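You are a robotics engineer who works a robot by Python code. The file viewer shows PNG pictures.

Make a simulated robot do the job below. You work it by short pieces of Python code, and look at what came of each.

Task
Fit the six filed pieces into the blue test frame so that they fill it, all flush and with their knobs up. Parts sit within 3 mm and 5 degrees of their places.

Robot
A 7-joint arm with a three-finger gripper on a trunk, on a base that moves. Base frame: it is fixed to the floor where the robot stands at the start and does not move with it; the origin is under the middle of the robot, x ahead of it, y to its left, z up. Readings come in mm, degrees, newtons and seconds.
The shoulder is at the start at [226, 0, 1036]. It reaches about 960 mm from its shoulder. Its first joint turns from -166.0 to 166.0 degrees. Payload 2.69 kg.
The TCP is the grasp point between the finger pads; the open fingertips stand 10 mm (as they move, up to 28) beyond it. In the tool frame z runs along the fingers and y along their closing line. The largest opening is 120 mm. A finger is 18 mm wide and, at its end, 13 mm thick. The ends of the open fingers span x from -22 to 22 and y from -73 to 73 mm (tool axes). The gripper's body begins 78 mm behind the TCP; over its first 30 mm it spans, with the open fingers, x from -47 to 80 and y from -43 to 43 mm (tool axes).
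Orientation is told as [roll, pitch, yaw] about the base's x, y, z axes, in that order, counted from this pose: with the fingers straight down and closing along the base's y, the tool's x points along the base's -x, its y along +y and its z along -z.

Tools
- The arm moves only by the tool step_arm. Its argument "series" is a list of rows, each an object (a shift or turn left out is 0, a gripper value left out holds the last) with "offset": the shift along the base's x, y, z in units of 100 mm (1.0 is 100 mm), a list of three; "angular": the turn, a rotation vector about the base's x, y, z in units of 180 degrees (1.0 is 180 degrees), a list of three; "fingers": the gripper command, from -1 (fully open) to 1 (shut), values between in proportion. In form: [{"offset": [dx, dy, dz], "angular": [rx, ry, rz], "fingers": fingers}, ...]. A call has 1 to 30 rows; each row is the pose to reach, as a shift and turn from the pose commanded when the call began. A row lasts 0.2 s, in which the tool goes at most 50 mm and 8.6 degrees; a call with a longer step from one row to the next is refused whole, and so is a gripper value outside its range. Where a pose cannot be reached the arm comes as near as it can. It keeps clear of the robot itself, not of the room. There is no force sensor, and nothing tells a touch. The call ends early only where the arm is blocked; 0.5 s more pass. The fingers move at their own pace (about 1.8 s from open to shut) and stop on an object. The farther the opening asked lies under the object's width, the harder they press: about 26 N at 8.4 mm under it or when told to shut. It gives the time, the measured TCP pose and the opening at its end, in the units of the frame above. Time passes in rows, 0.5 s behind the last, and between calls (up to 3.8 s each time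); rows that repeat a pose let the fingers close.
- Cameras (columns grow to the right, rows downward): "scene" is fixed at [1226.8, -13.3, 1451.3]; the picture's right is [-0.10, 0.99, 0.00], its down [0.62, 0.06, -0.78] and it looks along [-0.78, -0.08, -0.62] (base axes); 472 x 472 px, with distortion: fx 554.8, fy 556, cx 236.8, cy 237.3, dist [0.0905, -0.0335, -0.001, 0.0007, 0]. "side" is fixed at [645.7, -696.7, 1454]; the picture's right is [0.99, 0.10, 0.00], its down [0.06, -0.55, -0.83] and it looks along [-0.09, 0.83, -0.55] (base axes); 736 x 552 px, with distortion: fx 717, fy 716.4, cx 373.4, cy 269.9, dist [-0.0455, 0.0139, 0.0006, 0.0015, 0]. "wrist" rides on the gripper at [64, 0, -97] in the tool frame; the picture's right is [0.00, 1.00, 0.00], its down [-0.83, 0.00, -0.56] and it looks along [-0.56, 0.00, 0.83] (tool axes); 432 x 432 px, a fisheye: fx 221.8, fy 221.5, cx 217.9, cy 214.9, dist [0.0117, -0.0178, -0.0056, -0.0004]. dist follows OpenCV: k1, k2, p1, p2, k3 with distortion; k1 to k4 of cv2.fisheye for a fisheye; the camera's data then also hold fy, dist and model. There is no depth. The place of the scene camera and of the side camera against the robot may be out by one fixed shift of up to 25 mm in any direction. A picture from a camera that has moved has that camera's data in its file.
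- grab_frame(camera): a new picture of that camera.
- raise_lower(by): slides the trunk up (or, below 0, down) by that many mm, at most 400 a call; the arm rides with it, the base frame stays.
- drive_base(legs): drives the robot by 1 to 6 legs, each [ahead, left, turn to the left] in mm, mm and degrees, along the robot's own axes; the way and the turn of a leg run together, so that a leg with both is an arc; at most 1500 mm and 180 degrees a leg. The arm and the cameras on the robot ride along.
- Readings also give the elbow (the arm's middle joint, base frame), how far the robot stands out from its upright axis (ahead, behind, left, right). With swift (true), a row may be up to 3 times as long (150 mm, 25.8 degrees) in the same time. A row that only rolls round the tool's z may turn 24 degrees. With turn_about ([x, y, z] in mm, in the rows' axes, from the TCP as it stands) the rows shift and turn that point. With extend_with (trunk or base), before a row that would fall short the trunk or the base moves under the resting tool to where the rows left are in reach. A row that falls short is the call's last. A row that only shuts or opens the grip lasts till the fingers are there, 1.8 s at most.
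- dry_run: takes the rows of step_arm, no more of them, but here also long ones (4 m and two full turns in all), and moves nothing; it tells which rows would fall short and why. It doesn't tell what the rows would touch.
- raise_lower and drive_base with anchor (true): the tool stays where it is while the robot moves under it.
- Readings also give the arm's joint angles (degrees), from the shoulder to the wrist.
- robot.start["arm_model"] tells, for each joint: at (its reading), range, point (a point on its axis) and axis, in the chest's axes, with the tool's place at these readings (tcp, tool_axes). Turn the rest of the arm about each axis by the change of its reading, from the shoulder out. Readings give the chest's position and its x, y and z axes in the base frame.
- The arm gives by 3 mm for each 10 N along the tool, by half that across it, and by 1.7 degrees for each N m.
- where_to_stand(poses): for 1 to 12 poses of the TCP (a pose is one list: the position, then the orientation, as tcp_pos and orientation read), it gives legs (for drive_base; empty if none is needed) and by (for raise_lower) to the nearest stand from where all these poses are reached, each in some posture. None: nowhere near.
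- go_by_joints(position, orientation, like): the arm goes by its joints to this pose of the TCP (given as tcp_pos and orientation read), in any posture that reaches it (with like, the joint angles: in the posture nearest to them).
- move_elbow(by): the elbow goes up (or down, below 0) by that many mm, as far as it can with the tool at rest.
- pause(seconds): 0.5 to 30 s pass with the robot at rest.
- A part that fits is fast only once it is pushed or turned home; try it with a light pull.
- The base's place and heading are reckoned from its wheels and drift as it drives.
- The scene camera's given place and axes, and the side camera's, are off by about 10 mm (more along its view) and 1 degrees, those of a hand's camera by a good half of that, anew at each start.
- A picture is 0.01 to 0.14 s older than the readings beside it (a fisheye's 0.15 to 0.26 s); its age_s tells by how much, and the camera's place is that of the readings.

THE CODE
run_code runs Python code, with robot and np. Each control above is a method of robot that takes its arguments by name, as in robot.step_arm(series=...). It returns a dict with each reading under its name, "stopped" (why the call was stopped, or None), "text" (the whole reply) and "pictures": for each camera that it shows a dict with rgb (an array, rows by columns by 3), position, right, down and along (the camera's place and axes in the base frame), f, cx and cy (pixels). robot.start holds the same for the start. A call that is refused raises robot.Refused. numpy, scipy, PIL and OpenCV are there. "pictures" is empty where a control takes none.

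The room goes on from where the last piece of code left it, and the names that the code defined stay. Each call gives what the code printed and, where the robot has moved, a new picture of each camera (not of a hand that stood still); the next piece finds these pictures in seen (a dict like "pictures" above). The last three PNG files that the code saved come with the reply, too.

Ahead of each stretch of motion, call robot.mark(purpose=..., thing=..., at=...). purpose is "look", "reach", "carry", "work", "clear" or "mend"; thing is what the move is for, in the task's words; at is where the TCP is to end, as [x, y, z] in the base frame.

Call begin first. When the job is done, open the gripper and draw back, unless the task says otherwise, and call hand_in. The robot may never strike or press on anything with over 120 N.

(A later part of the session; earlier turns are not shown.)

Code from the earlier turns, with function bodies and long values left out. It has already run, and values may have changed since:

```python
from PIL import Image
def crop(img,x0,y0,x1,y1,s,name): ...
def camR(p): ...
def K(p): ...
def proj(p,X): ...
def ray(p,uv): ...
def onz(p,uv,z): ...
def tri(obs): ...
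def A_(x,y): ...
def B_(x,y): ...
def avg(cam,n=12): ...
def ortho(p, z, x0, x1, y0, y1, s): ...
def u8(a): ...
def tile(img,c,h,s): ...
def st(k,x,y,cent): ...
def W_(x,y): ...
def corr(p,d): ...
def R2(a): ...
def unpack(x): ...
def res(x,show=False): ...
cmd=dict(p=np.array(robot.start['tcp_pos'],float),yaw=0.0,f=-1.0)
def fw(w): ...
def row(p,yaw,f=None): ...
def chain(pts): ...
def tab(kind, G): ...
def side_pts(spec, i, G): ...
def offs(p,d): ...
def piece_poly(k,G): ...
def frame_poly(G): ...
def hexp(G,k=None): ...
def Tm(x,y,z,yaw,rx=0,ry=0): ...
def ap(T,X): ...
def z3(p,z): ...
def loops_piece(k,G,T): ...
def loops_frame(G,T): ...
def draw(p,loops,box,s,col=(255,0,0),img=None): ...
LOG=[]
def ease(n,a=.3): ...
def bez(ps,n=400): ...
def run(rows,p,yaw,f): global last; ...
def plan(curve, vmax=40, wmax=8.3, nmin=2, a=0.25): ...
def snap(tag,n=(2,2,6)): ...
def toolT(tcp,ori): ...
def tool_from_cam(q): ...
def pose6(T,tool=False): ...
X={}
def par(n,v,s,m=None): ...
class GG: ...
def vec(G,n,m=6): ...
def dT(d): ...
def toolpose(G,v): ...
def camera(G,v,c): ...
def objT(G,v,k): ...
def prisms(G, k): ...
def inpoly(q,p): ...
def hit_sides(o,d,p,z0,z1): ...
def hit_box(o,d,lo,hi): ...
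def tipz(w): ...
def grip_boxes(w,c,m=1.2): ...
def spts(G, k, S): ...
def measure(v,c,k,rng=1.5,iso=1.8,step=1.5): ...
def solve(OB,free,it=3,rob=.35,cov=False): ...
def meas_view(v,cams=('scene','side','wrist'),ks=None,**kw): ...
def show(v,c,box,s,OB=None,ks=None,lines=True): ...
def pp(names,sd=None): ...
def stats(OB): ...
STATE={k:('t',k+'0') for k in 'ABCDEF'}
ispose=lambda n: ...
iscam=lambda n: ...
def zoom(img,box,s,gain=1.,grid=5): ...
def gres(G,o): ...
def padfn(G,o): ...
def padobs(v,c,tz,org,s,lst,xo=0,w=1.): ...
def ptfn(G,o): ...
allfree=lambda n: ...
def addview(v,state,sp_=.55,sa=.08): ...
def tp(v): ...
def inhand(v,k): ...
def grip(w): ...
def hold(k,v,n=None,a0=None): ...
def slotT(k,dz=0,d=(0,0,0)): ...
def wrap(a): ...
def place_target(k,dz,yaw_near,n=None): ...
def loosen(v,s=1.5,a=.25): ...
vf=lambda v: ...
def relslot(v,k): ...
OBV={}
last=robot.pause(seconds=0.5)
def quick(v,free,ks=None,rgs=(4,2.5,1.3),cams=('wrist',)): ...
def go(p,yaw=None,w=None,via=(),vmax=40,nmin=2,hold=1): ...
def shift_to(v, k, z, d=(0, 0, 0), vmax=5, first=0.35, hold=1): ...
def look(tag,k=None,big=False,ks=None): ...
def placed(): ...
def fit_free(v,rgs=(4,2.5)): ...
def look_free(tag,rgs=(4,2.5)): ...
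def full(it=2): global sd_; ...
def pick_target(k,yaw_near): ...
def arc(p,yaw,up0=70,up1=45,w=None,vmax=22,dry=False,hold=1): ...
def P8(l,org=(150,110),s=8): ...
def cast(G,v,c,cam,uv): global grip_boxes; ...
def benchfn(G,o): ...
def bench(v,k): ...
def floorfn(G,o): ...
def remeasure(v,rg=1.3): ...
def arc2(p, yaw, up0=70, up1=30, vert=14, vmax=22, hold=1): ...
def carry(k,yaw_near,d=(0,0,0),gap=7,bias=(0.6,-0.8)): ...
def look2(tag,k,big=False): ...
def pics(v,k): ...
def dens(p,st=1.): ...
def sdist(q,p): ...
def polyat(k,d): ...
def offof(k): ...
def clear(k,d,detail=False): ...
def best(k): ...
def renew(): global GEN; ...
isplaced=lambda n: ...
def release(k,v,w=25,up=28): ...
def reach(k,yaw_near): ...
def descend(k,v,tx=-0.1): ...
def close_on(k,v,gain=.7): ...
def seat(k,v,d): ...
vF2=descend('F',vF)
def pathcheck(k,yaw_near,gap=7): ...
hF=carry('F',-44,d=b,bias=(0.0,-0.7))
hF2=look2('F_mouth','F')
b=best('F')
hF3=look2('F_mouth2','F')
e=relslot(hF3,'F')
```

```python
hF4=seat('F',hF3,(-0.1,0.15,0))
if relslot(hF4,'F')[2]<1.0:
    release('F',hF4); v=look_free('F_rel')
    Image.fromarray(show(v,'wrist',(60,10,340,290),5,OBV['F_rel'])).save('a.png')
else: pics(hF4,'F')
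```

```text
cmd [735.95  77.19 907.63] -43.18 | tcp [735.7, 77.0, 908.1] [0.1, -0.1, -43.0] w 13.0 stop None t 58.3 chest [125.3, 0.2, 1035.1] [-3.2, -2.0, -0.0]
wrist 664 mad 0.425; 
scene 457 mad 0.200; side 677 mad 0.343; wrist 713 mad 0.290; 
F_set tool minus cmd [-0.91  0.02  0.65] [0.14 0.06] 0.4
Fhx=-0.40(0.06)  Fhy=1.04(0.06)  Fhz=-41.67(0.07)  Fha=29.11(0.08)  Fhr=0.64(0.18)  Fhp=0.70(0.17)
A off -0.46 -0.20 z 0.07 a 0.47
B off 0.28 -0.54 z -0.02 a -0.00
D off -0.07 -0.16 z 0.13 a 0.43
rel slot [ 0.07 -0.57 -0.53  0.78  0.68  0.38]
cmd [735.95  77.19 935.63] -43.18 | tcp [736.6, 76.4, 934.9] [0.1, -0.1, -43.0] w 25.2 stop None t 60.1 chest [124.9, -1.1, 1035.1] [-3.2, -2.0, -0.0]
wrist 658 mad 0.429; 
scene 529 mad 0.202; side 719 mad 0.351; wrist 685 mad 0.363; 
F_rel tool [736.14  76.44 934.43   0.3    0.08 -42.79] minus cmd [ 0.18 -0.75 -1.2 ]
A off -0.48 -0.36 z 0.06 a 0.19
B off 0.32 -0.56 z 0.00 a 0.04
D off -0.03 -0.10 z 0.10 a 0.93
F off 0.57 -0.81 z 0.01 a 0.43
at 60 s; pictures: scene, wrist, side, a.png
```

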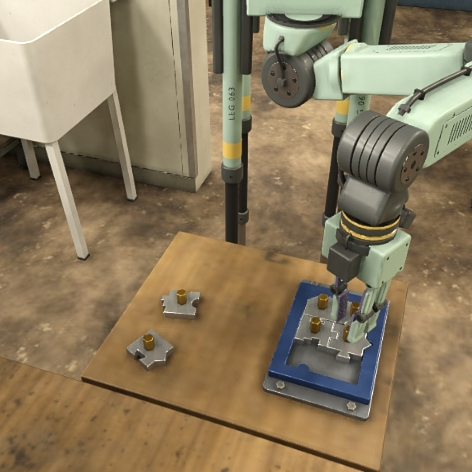

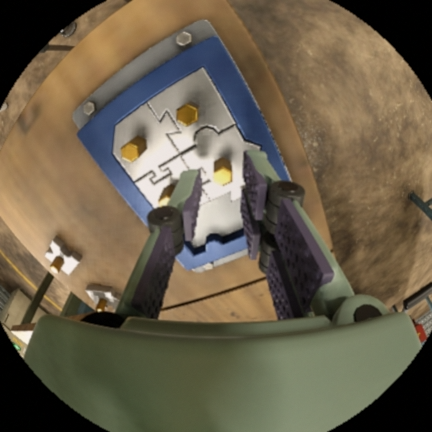

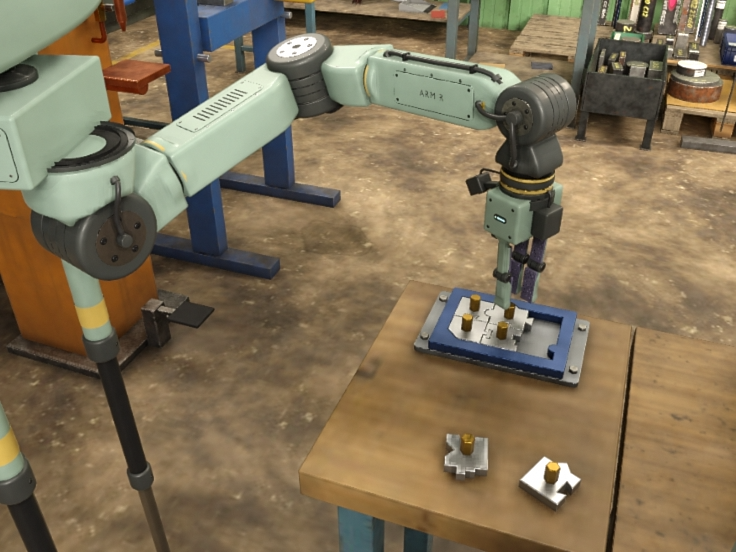

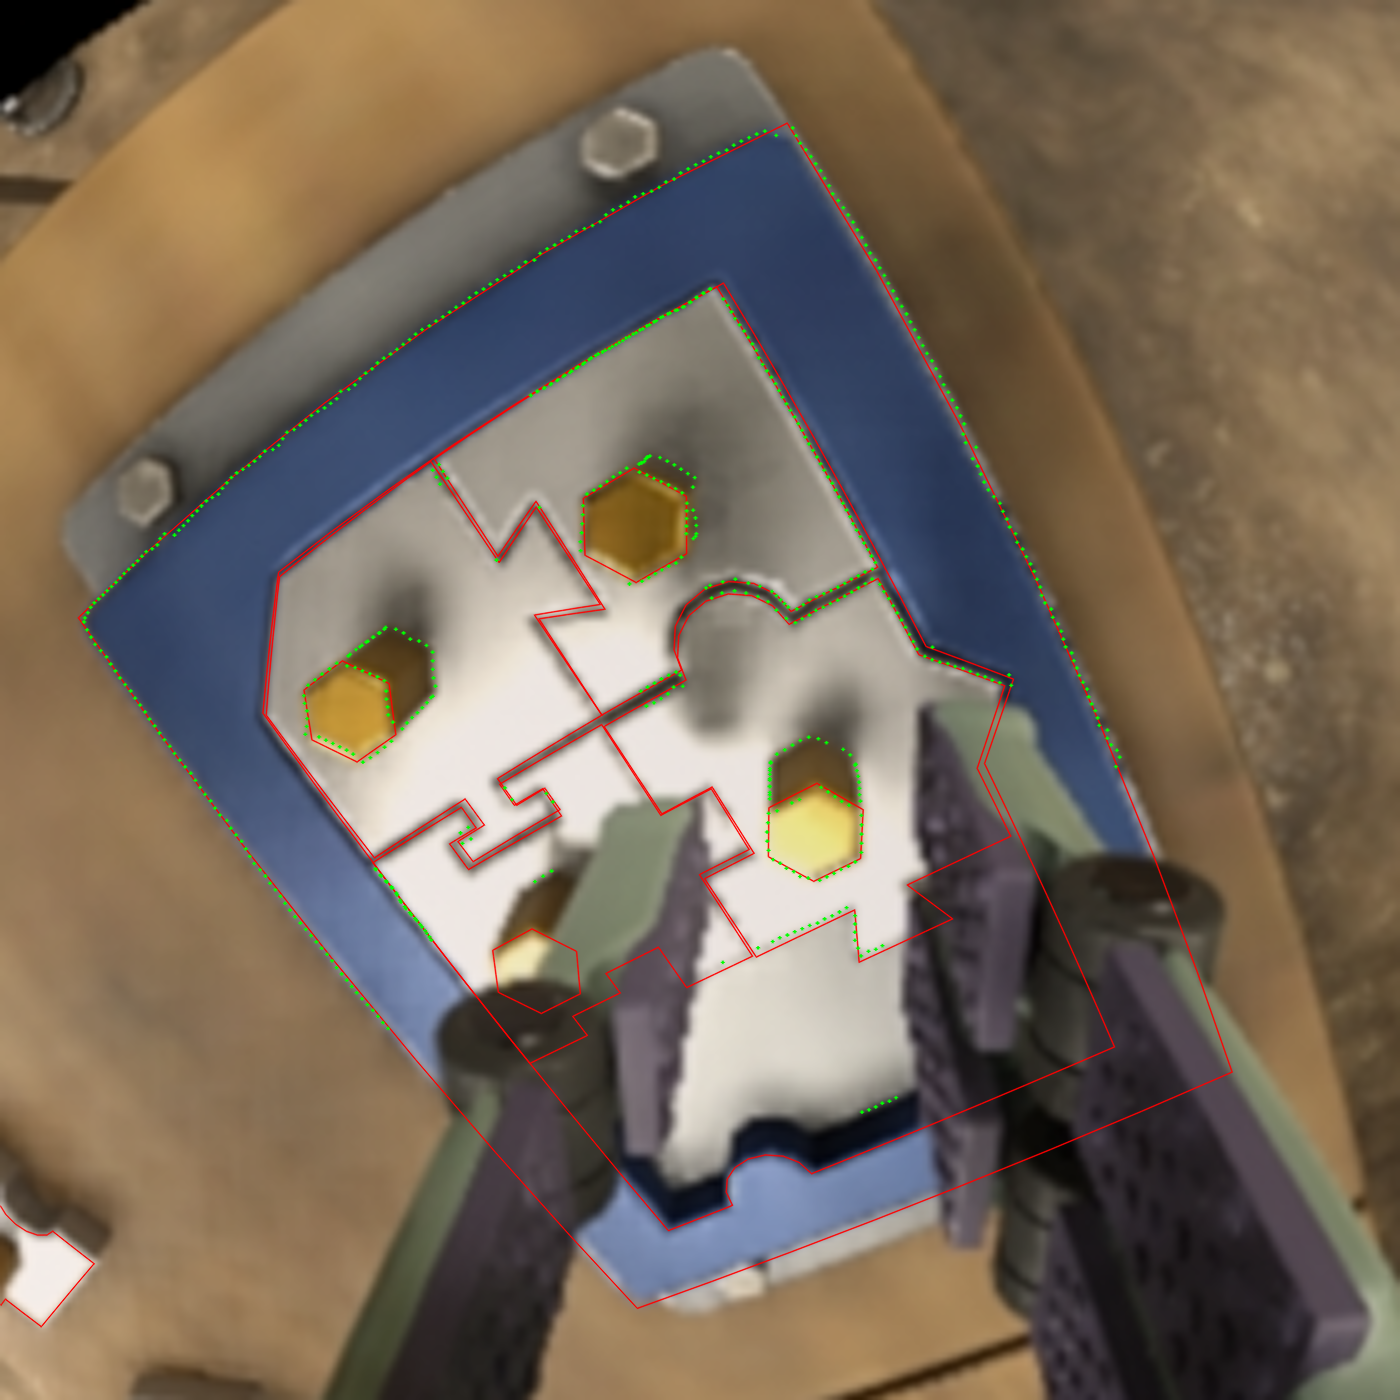

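```python
def look_free(tag,rgs=(4,2.5)):
    v=snap(tag); addview(v,STATE); loosen(v,1.5,.2)
    quick(v,vf(v),rgs=rgs)
    for rg in (1.8,1.3):
        OBV[tag]=remeasure(v,rg)
        OB=[o for ob in OBV.values() for o in ob if o['v'] is v or (o['k'] in STATE and STATE[o['k']][0]=='f' and o['v']['state'][o['k']]==STATE[o['k']])]
        solve(OB,lambda n: vf(v)(n) or isplaced(n),it=3,rob=.4)
    stats(OBV[tag]); print(tag,'minus cmd',tp(v)[:3]-cmd['p']); placed(); return v
vC=reach('C',-5)
vC2=descend('C',vC)
Image.fromarray(show(vC2,'wrist',(130,90,320,260),7,OBV['C_dn'])).save('a.png')
```

```text
[ 681.22 -159.21  901.7 ] -2.0881196177096513
cmd [ 681.92 -159.91  924.7 ] -2.09 | tcp [680.8, -159.6, 924.3] [0.2, 0.0, -2.1] w 25.2 stop None t 63.0 chest [125.2, 0.9, 1038.1] [-3.2, -2.0, -0.0]
wrist 503 mad 0.428; 
scene 717 mad 0.213; side 113 mad 0.342; wrist 508 mad 0.421; 
C_in minus cmd [-0.32  0.31 -0.06]
A off -0.48 -0.33 z 0.04 a 0.17
B off 0.33 -0.56 z -0.03 a 0.00
D off -0.01 -0.09 z 0.10 a 0.88
F off 0.61 -0.84 z -0.01 a 0.45
in hand [ -0.64   0.95 -65.53   0.21   0.28  90.03]
cmd [ 681.39 -159.84  901.4 ] -2.06 | tcp [681.6, -159.3, 901.4] [0.3, 0.0, -2.2] w 25.2 stop None t 64.0 chest [125.3, 0.9, 1038.1] [-3.2, -2.0, -0.0]
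wrist 365 mad 0.450; 
scene 715 mad 0.210; side 113 mad 0.356; wrist 362 mad 0.434; 
C_dn minus cmd [-0.28  1.6   1.71]
A off -0.47 -0.30 z 0.03 a 0.17
B off 0.35 -0.55 z -0.03 a -0.05
D off -0.01 -0.12 z 0.07 a 0.79
F off 0.62 -0.86 z -0.02 a 0.46
in hand [  0.08  -0.27 -43.99   0.08   0.27  90.06]
at 64 s; pictures: scene, wrist, side, a.png
```

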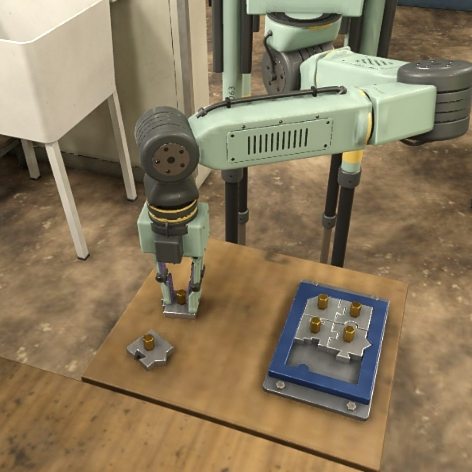

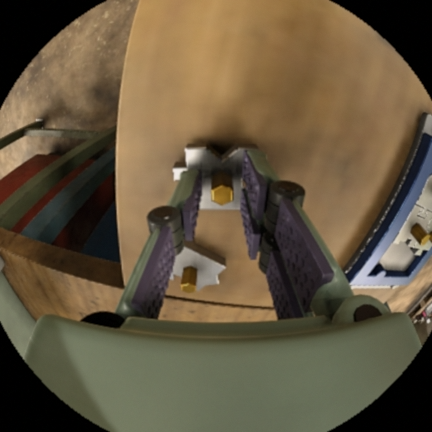

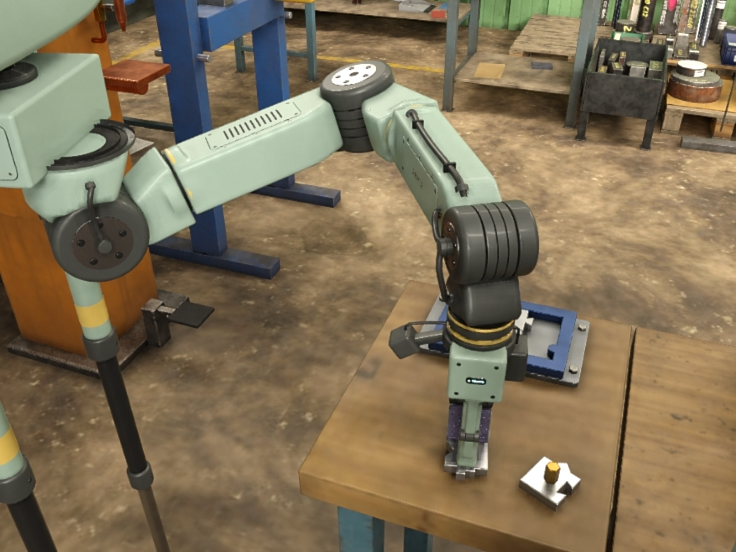

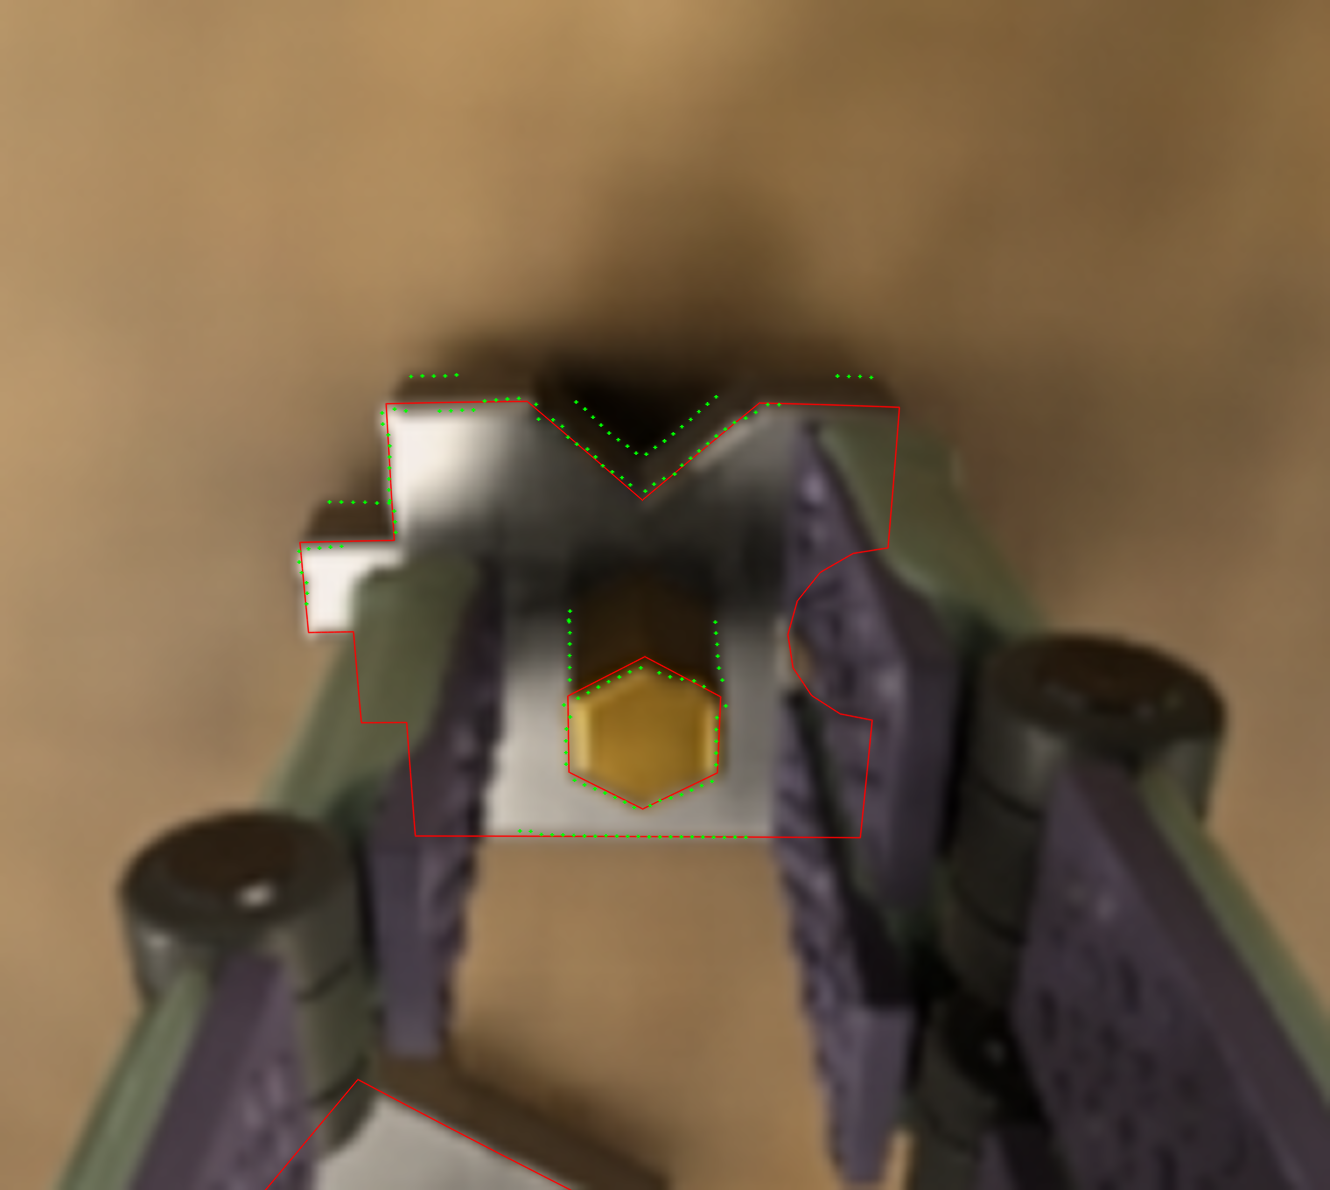

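```python
gC=close_on('C',vC2)
assert 11.5<last['width']<14.5 and abs(X['Chx'])<1.5
b=best('C')
assert pathcheck('C',-104)>3
hC=carry('C',-104,d=b,bias=(0.0,-0.6)); pics(hC,'C')
e=relslot(hC,'C'); print('now',clear('C',e[[0,1,5]],True)); b=best('C')
```

```text
shift [0 0 0]
cmd [ 681.39 -159.84  901.4 ] -2.06 | tcp [681.7, -159.3, 901.4] [0.3, 0.0, -2.2] w 13.0 stop None t 64.8 chest [125.2, 0.9, 1038.1] [-3.2, -2.0, -0.0]
wrist 180 mad 0.429; 
scene 767 mad 0.210; side 185 mad 0.354; wrist 323 mad 0.400; 
Chx=-0.61(0.17)  Chy=0.96(0.11)  Chz=-41.54(0.30)  Cha=90.91(0.21)  Chr=0.09(0.28)  Chp=-0.36(0.34)
[ 0.38  1.31 -0.92] piece z over bench -0.17427395983713723
best [ 0.1  -0.3   0.14] {'O': 0.23, 'A': 40.58, 'B': 0.23, 'D': 28.41, 'F': 0.23}
height over knobs {'A': None, 'B': None, 'D': None, 'E': None, 'F': None}
21 rows
cmd [767.92  21.95 927.01] -104.81 | tcp [767.8, 22.5, 925.1] [-0.2, -0.1, -104.9] w 13.0 stop None t 69.2 chest [125.9, 0.6, 1034.2] [-3.2, -2.0, -0.0]
wrist 1053 mad 0.338; 
scene 404 mad 0.187; side 703 mad 0.366; wrist 1177 mad 0.276; 
C_hov tool minus cmd [-1.47 -0.52 -1.31] [-0.38  0.1 ] 0.01
Chx=-0.61(0.08)  Chy=0.94(0.08)  Chz=-41.70(0.10)  Cha=90.88(0.15)  Chr=-0.24(0.23)  Chp=-0.15(0.26)
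A off -0.43 -0.23 z 0.06 a 0.11
B off 0.34 -0.52 z 0.01 a -0.00
D off 0.02 -0.12 z 0.08 a 0.59
F off 0.72 -0.78 z 0.04 a 0.49
rel slot [-1.36 -1.66 16.85 -0.13  0.23  0.12]
now {'O': -1.12, 'A': 39.72, 'B': -1.31, 'D': 26.91, 'F': 1.66}
best [ 0.19 -0.23  0.19] {'O': 0.28, 'A': 40.65, 'B': 0.33, 'D': 28.47, 'F': 0.28}
at 69 s; pictures: scene, wrist, side, c.png, a.png, b.png
```

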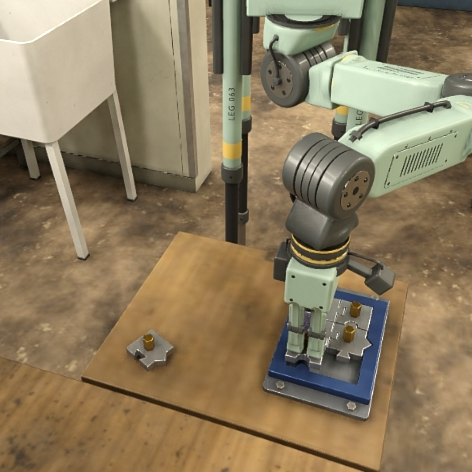

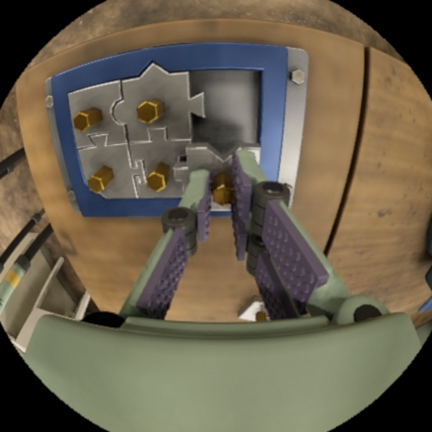

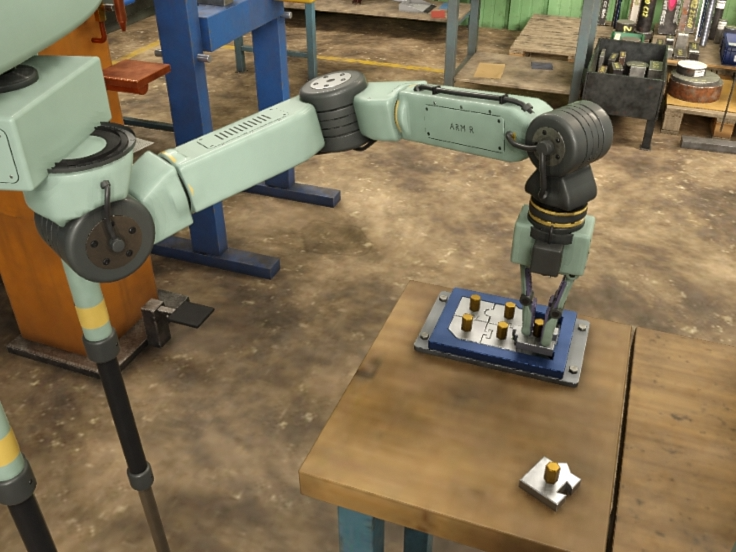

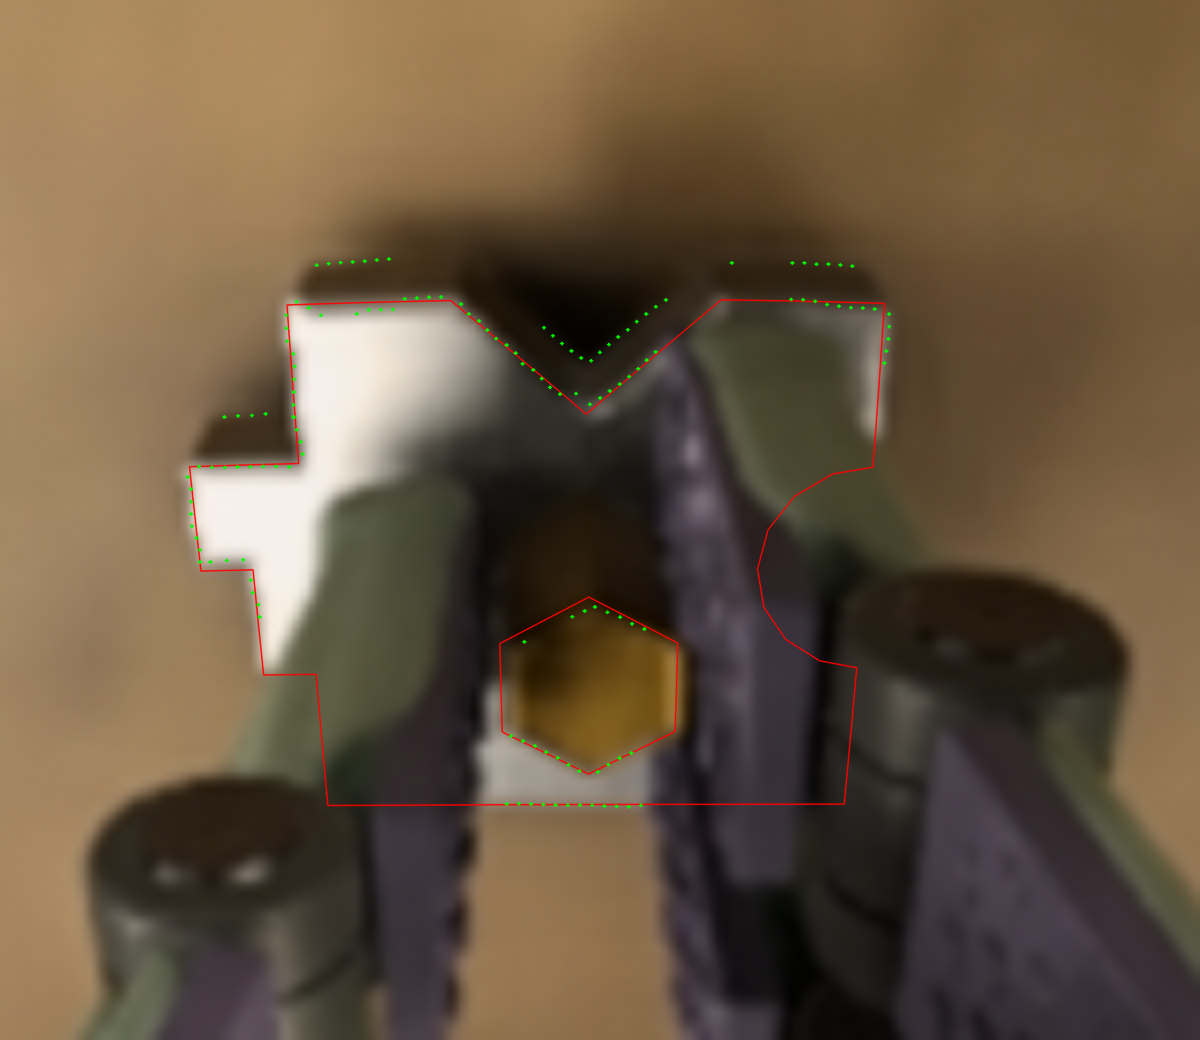

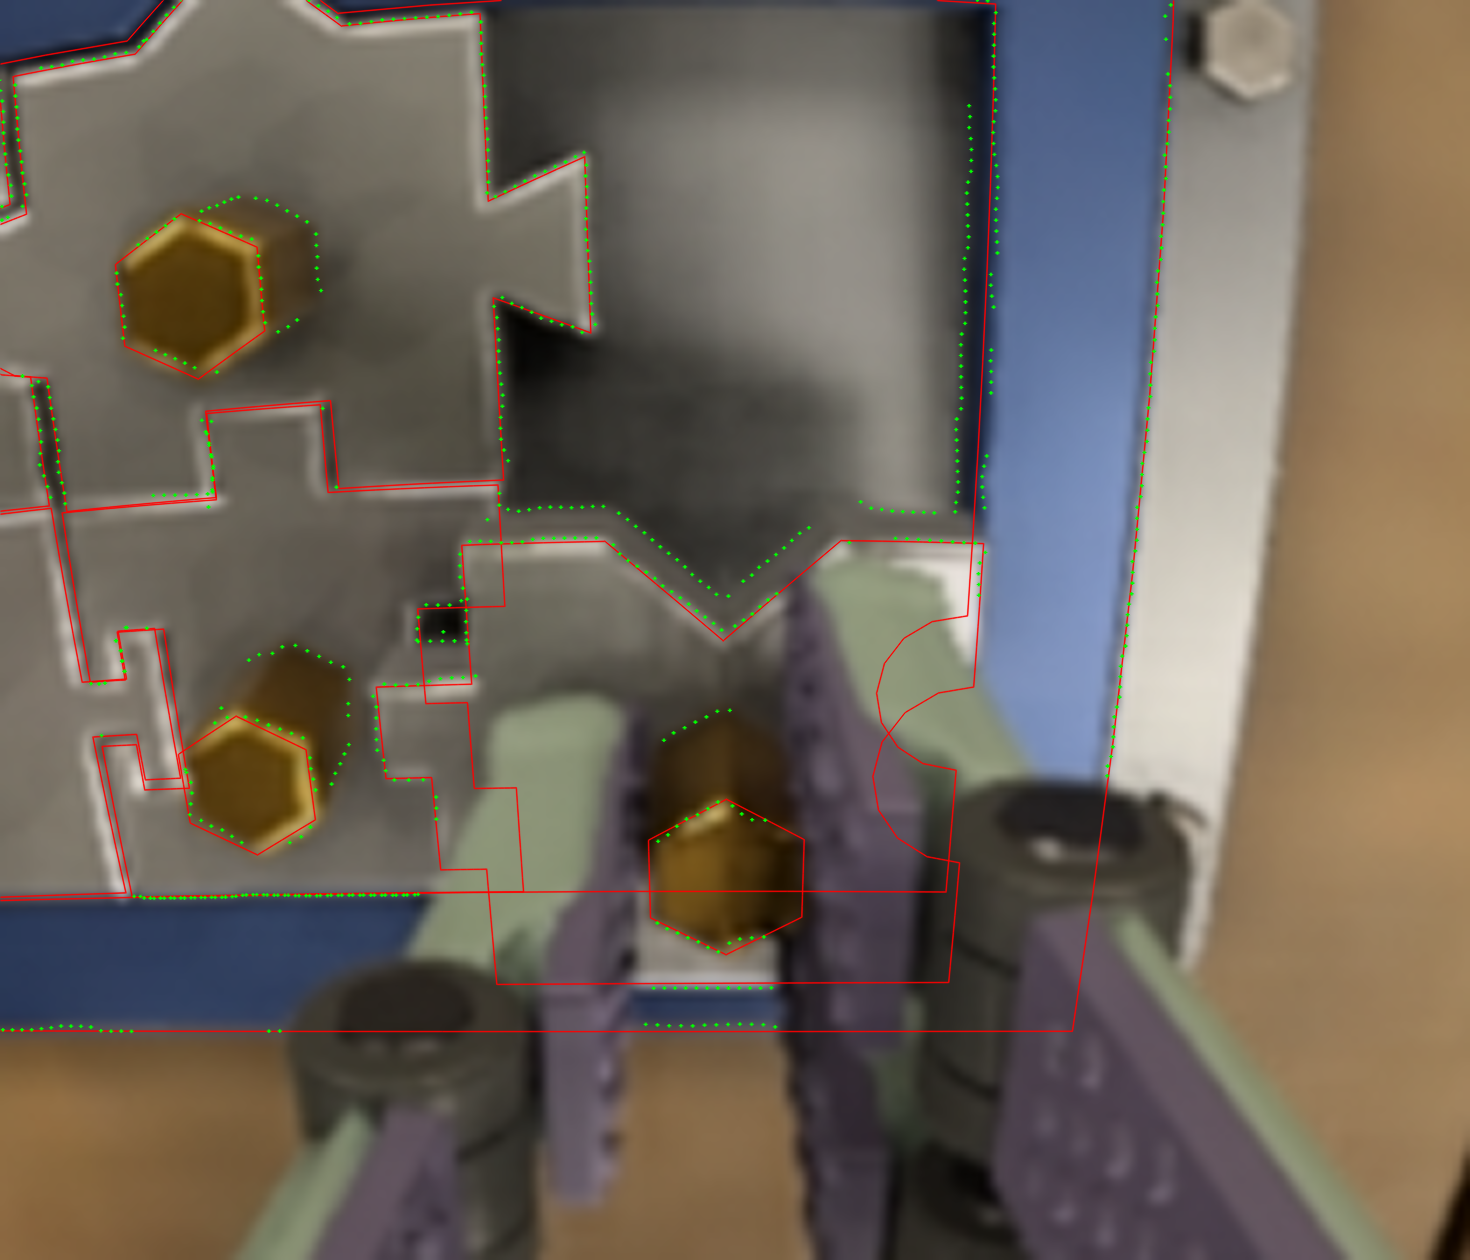

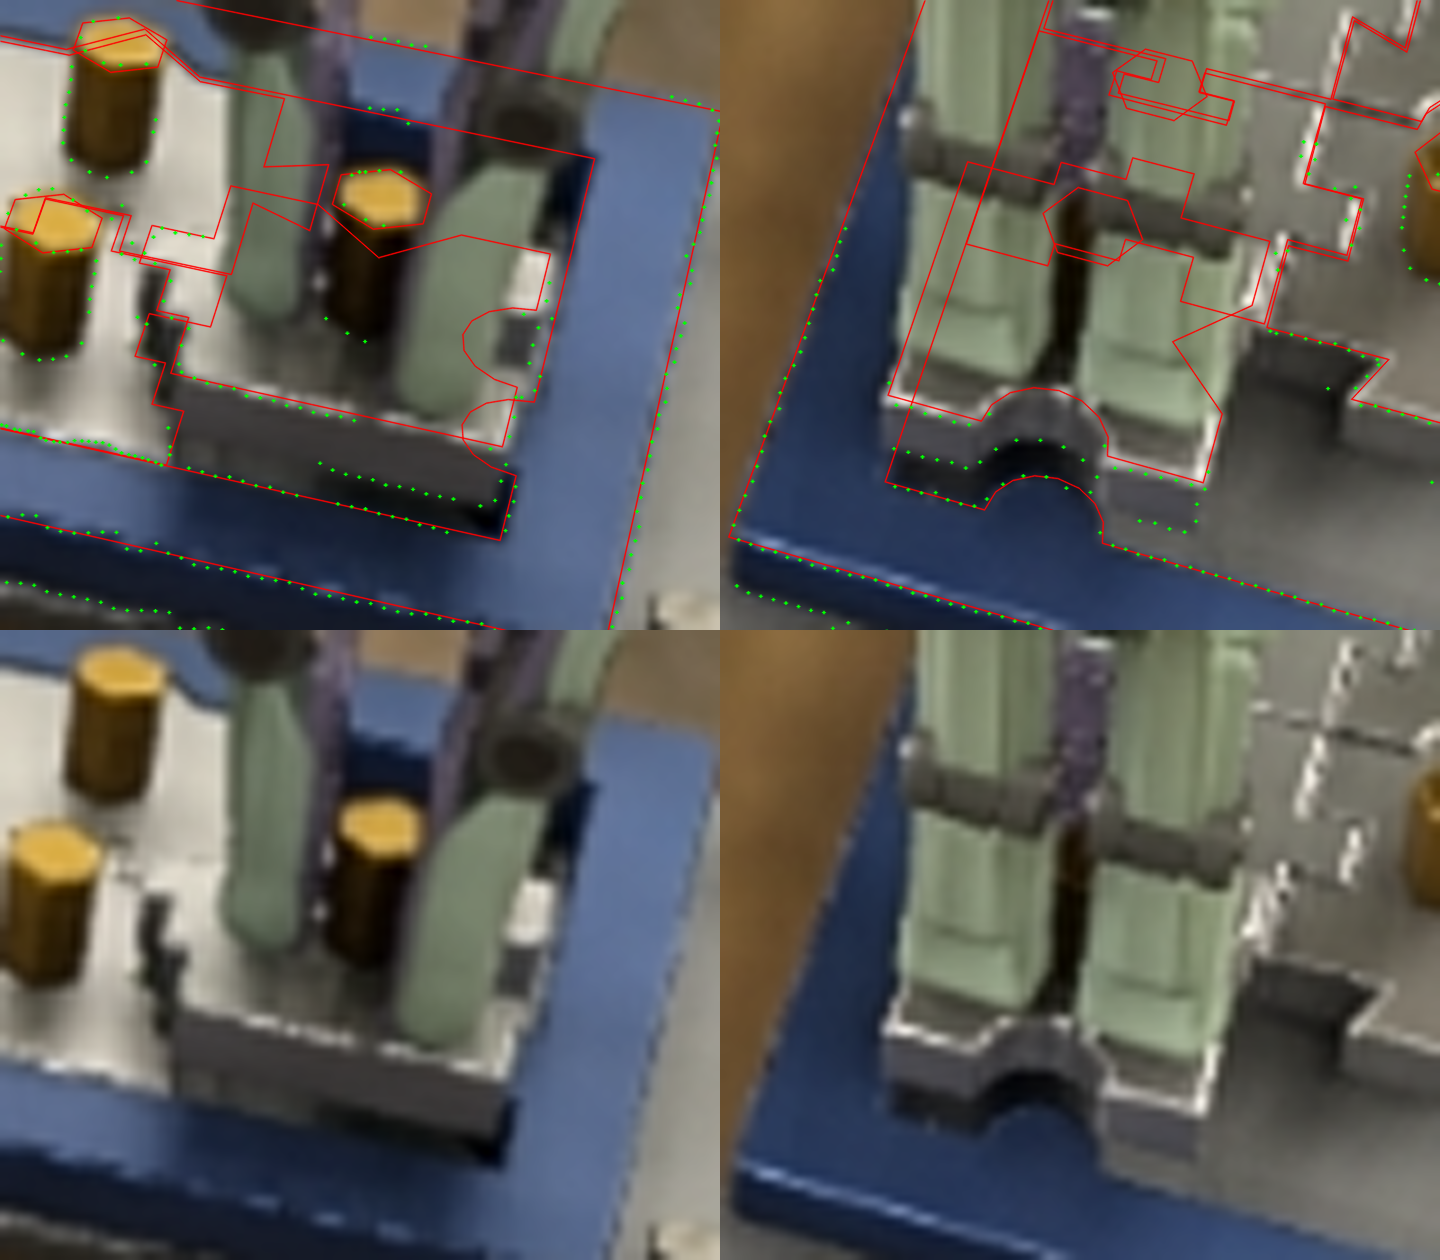

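```python
EM=np.array([-0.25,0.4,0.2])
def shift2(v,k,z,d,keep=.35,vmax=2.):
    # expect only part of the last landing error to come back
    err=tp(v)[:3]-cmd['p']; ch=(EM+keep*(err-EM))-err
    c2=R2(-X['Oa'])@ch[:2]
    return shift_to(v,k,z-ch[2],(d[0]-c2[0],d[1]-c2[1],d[2]),vmax=vmax)
shift2(hC,'C',8.7,(0.15,-0.12,0.15))
renew(); hC2=look2('C_mouth','C'); pics(hC2,'C')
e=relslot(hC2,'C'); print('now',clear('C',e[[0,1,5]],True))
```

```text
cmd [768.96  22.48 917.88] -104.78 | tcp [769.2, 23.1, 918.5] [0.0, -0.2, -104.8] w 13.0 stop None t 70.8 chest [125.5, 0.6, 1034.4] [-3.2, -2.0, -0.0]
wrist 1030 mad 0.322; 
scene 365 mad 0.199; side 676 mad 0.344; wrist 1188 mad 0.269; 
C_mouth tool minus cmd [-0.32  0.5   1.17] [-0.25 -0.13] -0.05
Chx=-0.62(0.07)  Chy=0.91(0.07)  Chz=-41.75(0.09)  Cha=90.83(0.12)  Chr=-0.33(0.20)  Chp=-0.19(0.22)
A off -0.37 0.04 z 0.09 a -0.12
B off 0.23 -0.56 z 0.14 a 0.20
D off 0.06 0.08 z 0.08 a 0.18
F off 0.77 -0.54 z 0.11 a 0.34
rel slot [ 0.47  0.21 10.15 -0.47  0.06  0.04]
now {'O': 0.06, 'A': 40.84, 'B': -0.13, 'D': 28.72, 'F': 0.1}
at 71 s; pictures: scene, wrist, side, a.png, b.png
```

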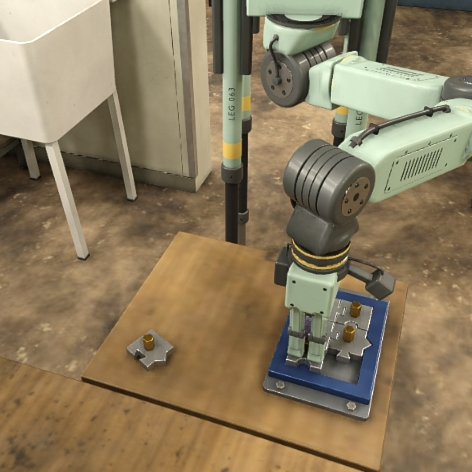

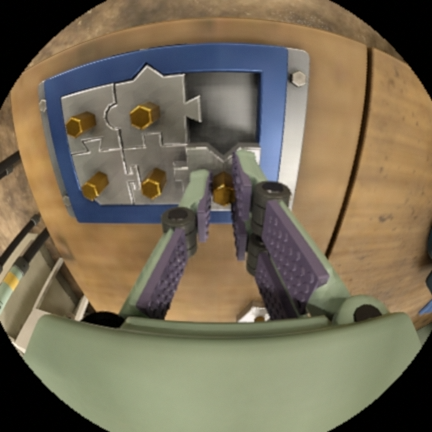

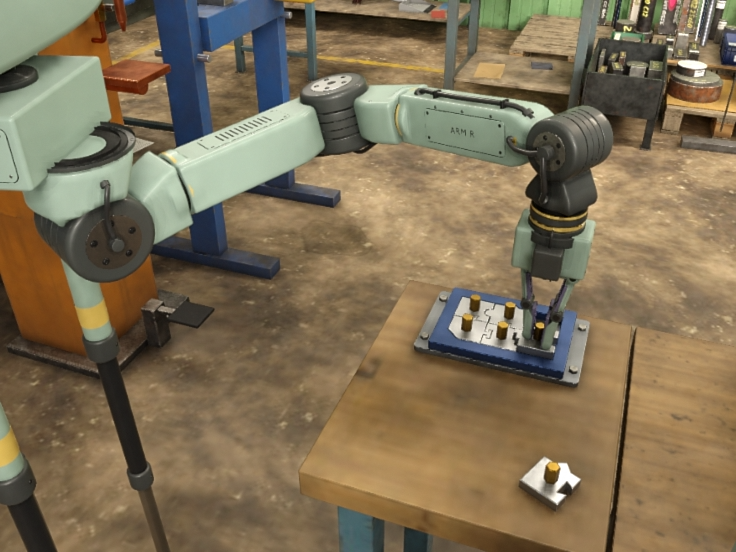

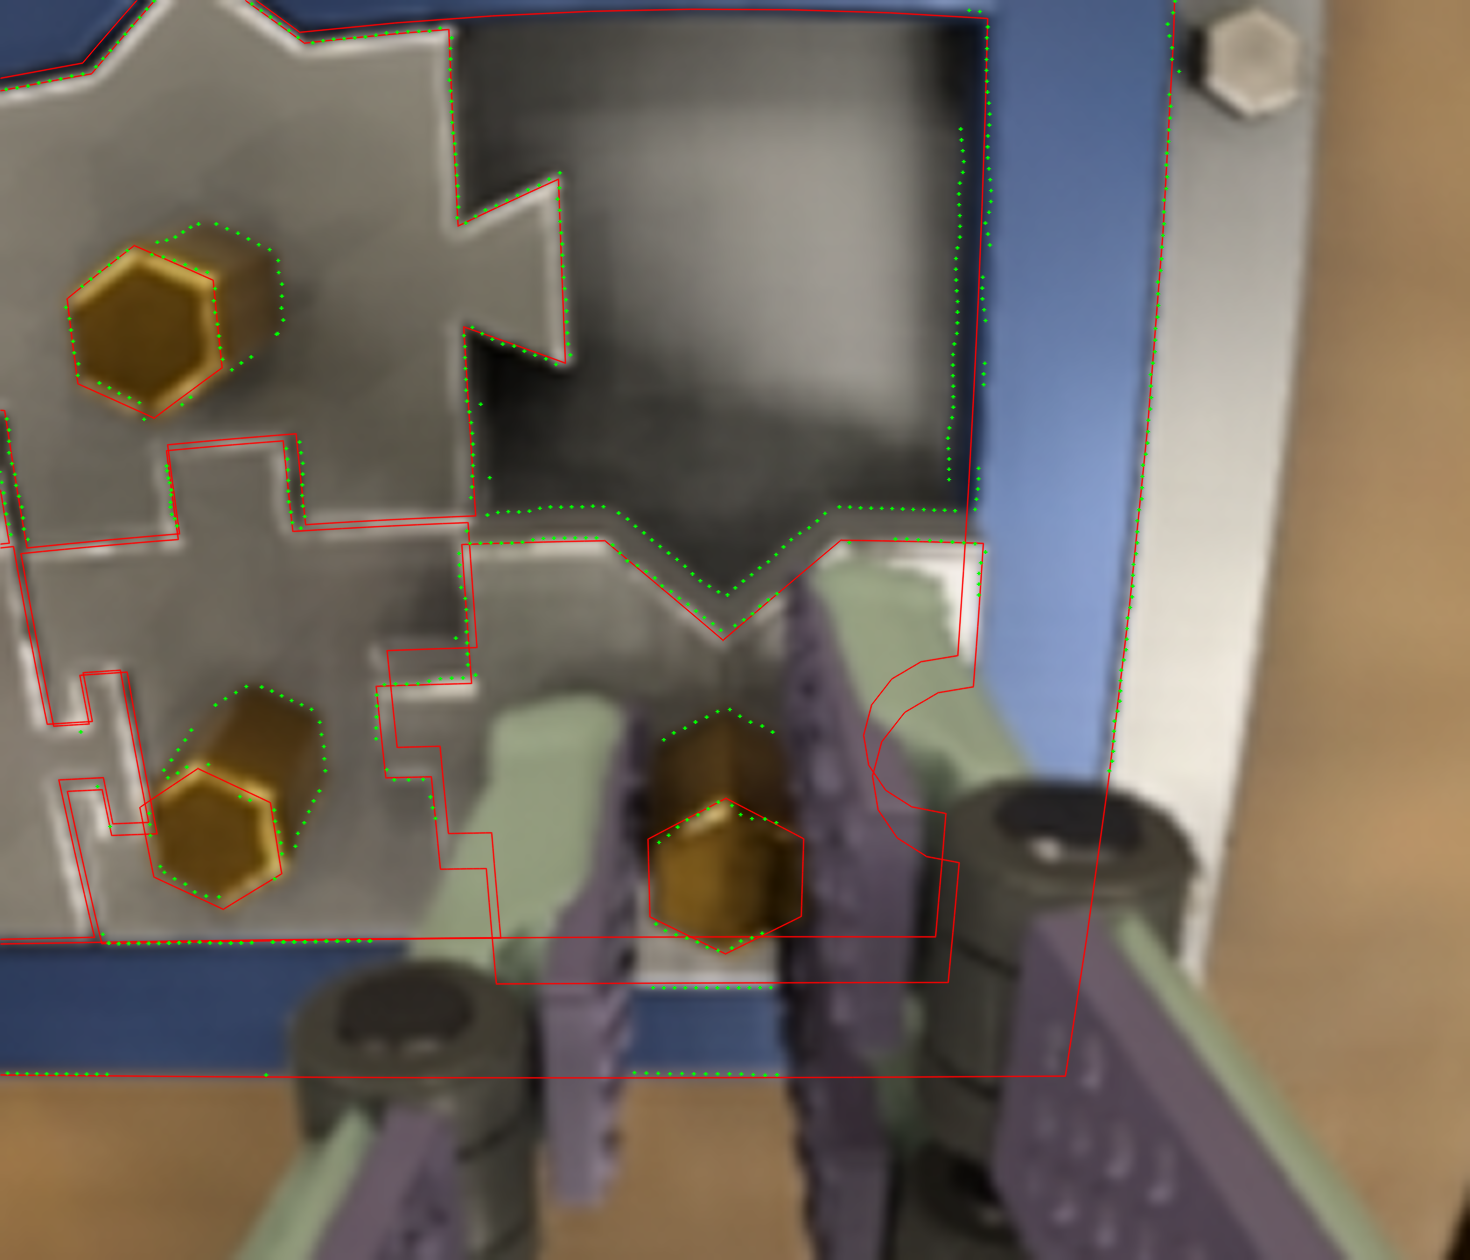

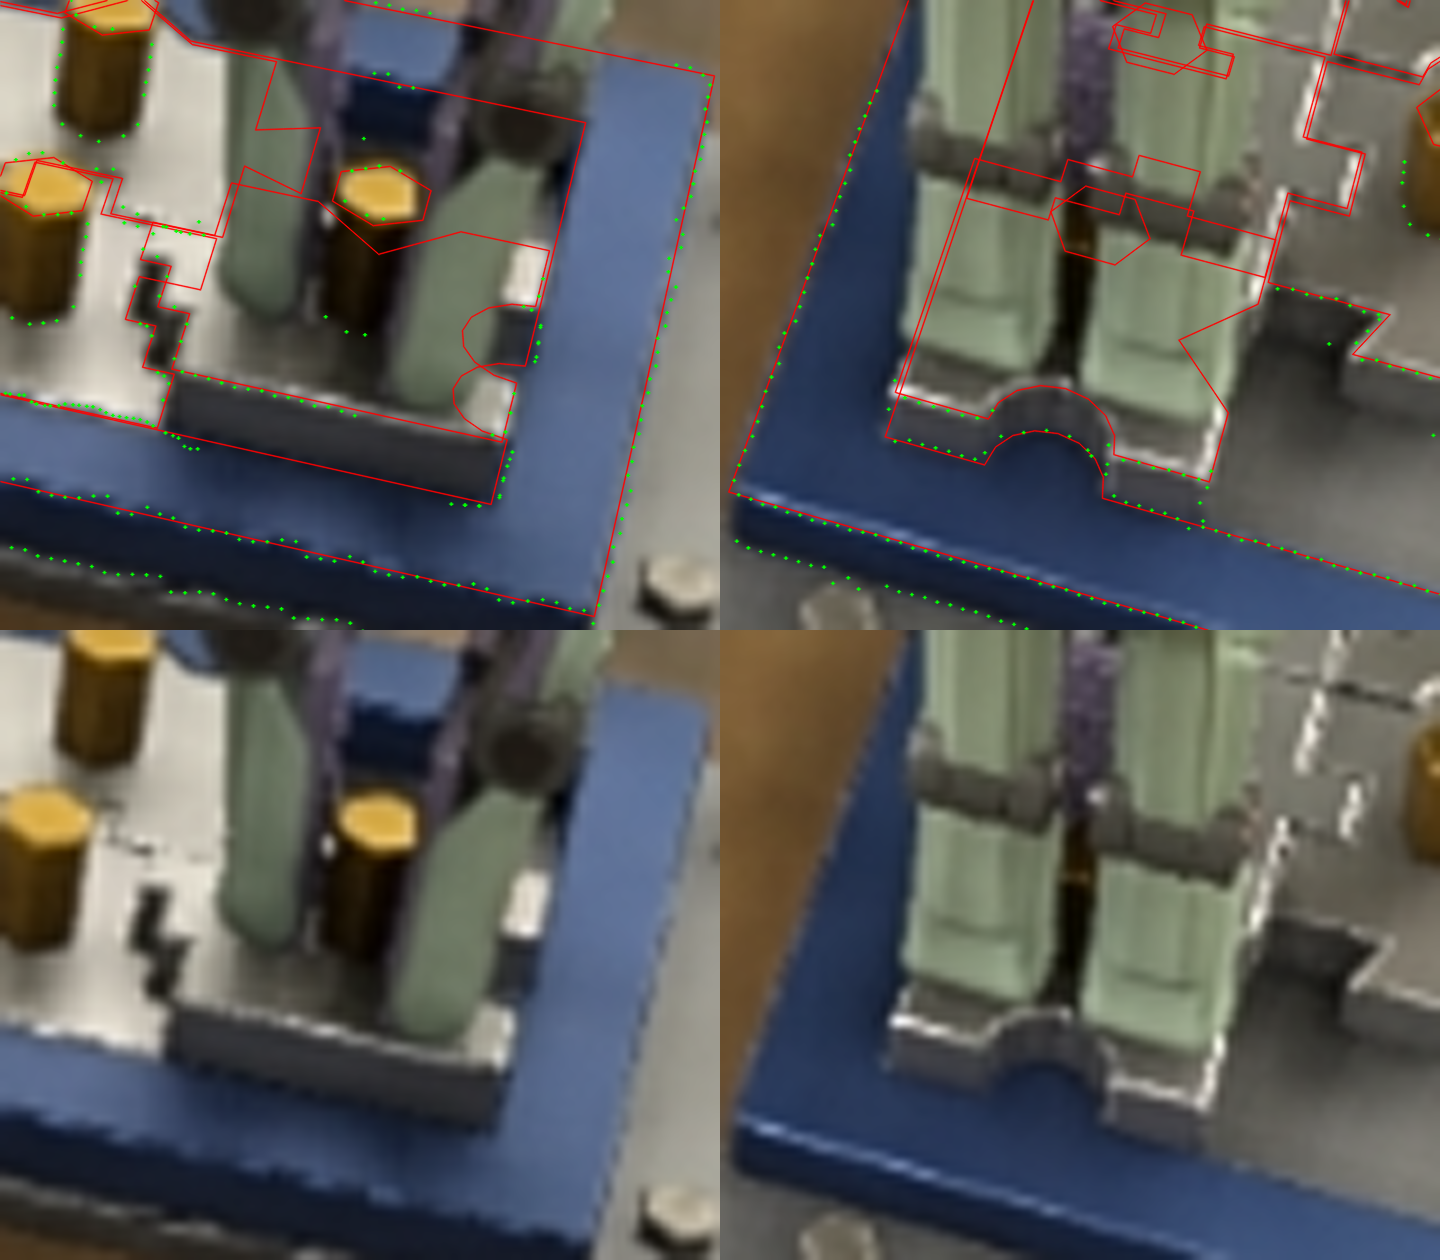

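```python
b=best('C')
shift_to(hC2,'C',8.5,(0.05,-0.3,0.15),vmax=.7)
renew(); hC3=look2('C_mouth2','C'); pics(hC3,'C')
e=relslot(hC3,'C'); print('now',clear('C',e[[0,1,5]],True))
```

```text
best [ 0.09 -0.14  0.29] {'O': 0.33, 'A': 40.61, 'B': 0.33, 'D': 28.32, 'F': 0.4}
cmd [768.43  22.09 916.23] -104.68 | tcp [768.6, 22.3, 915.6] [-0.3, 0.0, -104.8] w 13.0 stop None t 71.9 chest [125.8, 0.7, 1034.2] [-3.2, -2.0, -0.0]
wrist 978 mad 0.311; 
scene 351 mad 0.187; side 679 mad 0.334; wrist 1184 mad 0.287; 
C_mouth2 tool minus cmd [ 0.07  0.51 -0.2 ] [-0.45 -0.15] -0.07
Chx=-0.61(0.06)  Chy=0.87(0.06)  Chz=-41.77(0.08)  Cha=90.82(0.10)  Chr=-0.36(0.18)  Chp=-0.15(0.20)
A off -0.39 0.10 z 0.09 a -0.16
B off 0.24 -0.52 z 0.12 a 0.49
D off 0.11 0.10 z 0.07 a 0.20
F off 0.69 -0.54 z 0.11 a 0.15
rel slot [ 0.23 -0.21  7.1  -0.51  0.3   0.11]
now {'O': 0.29, 'A': 40.81, 'B': 0.41, 'D': 28.43, 'F': 0.33}
at 72 s; pictures: scene, wrist, side, a.png, b.png
```

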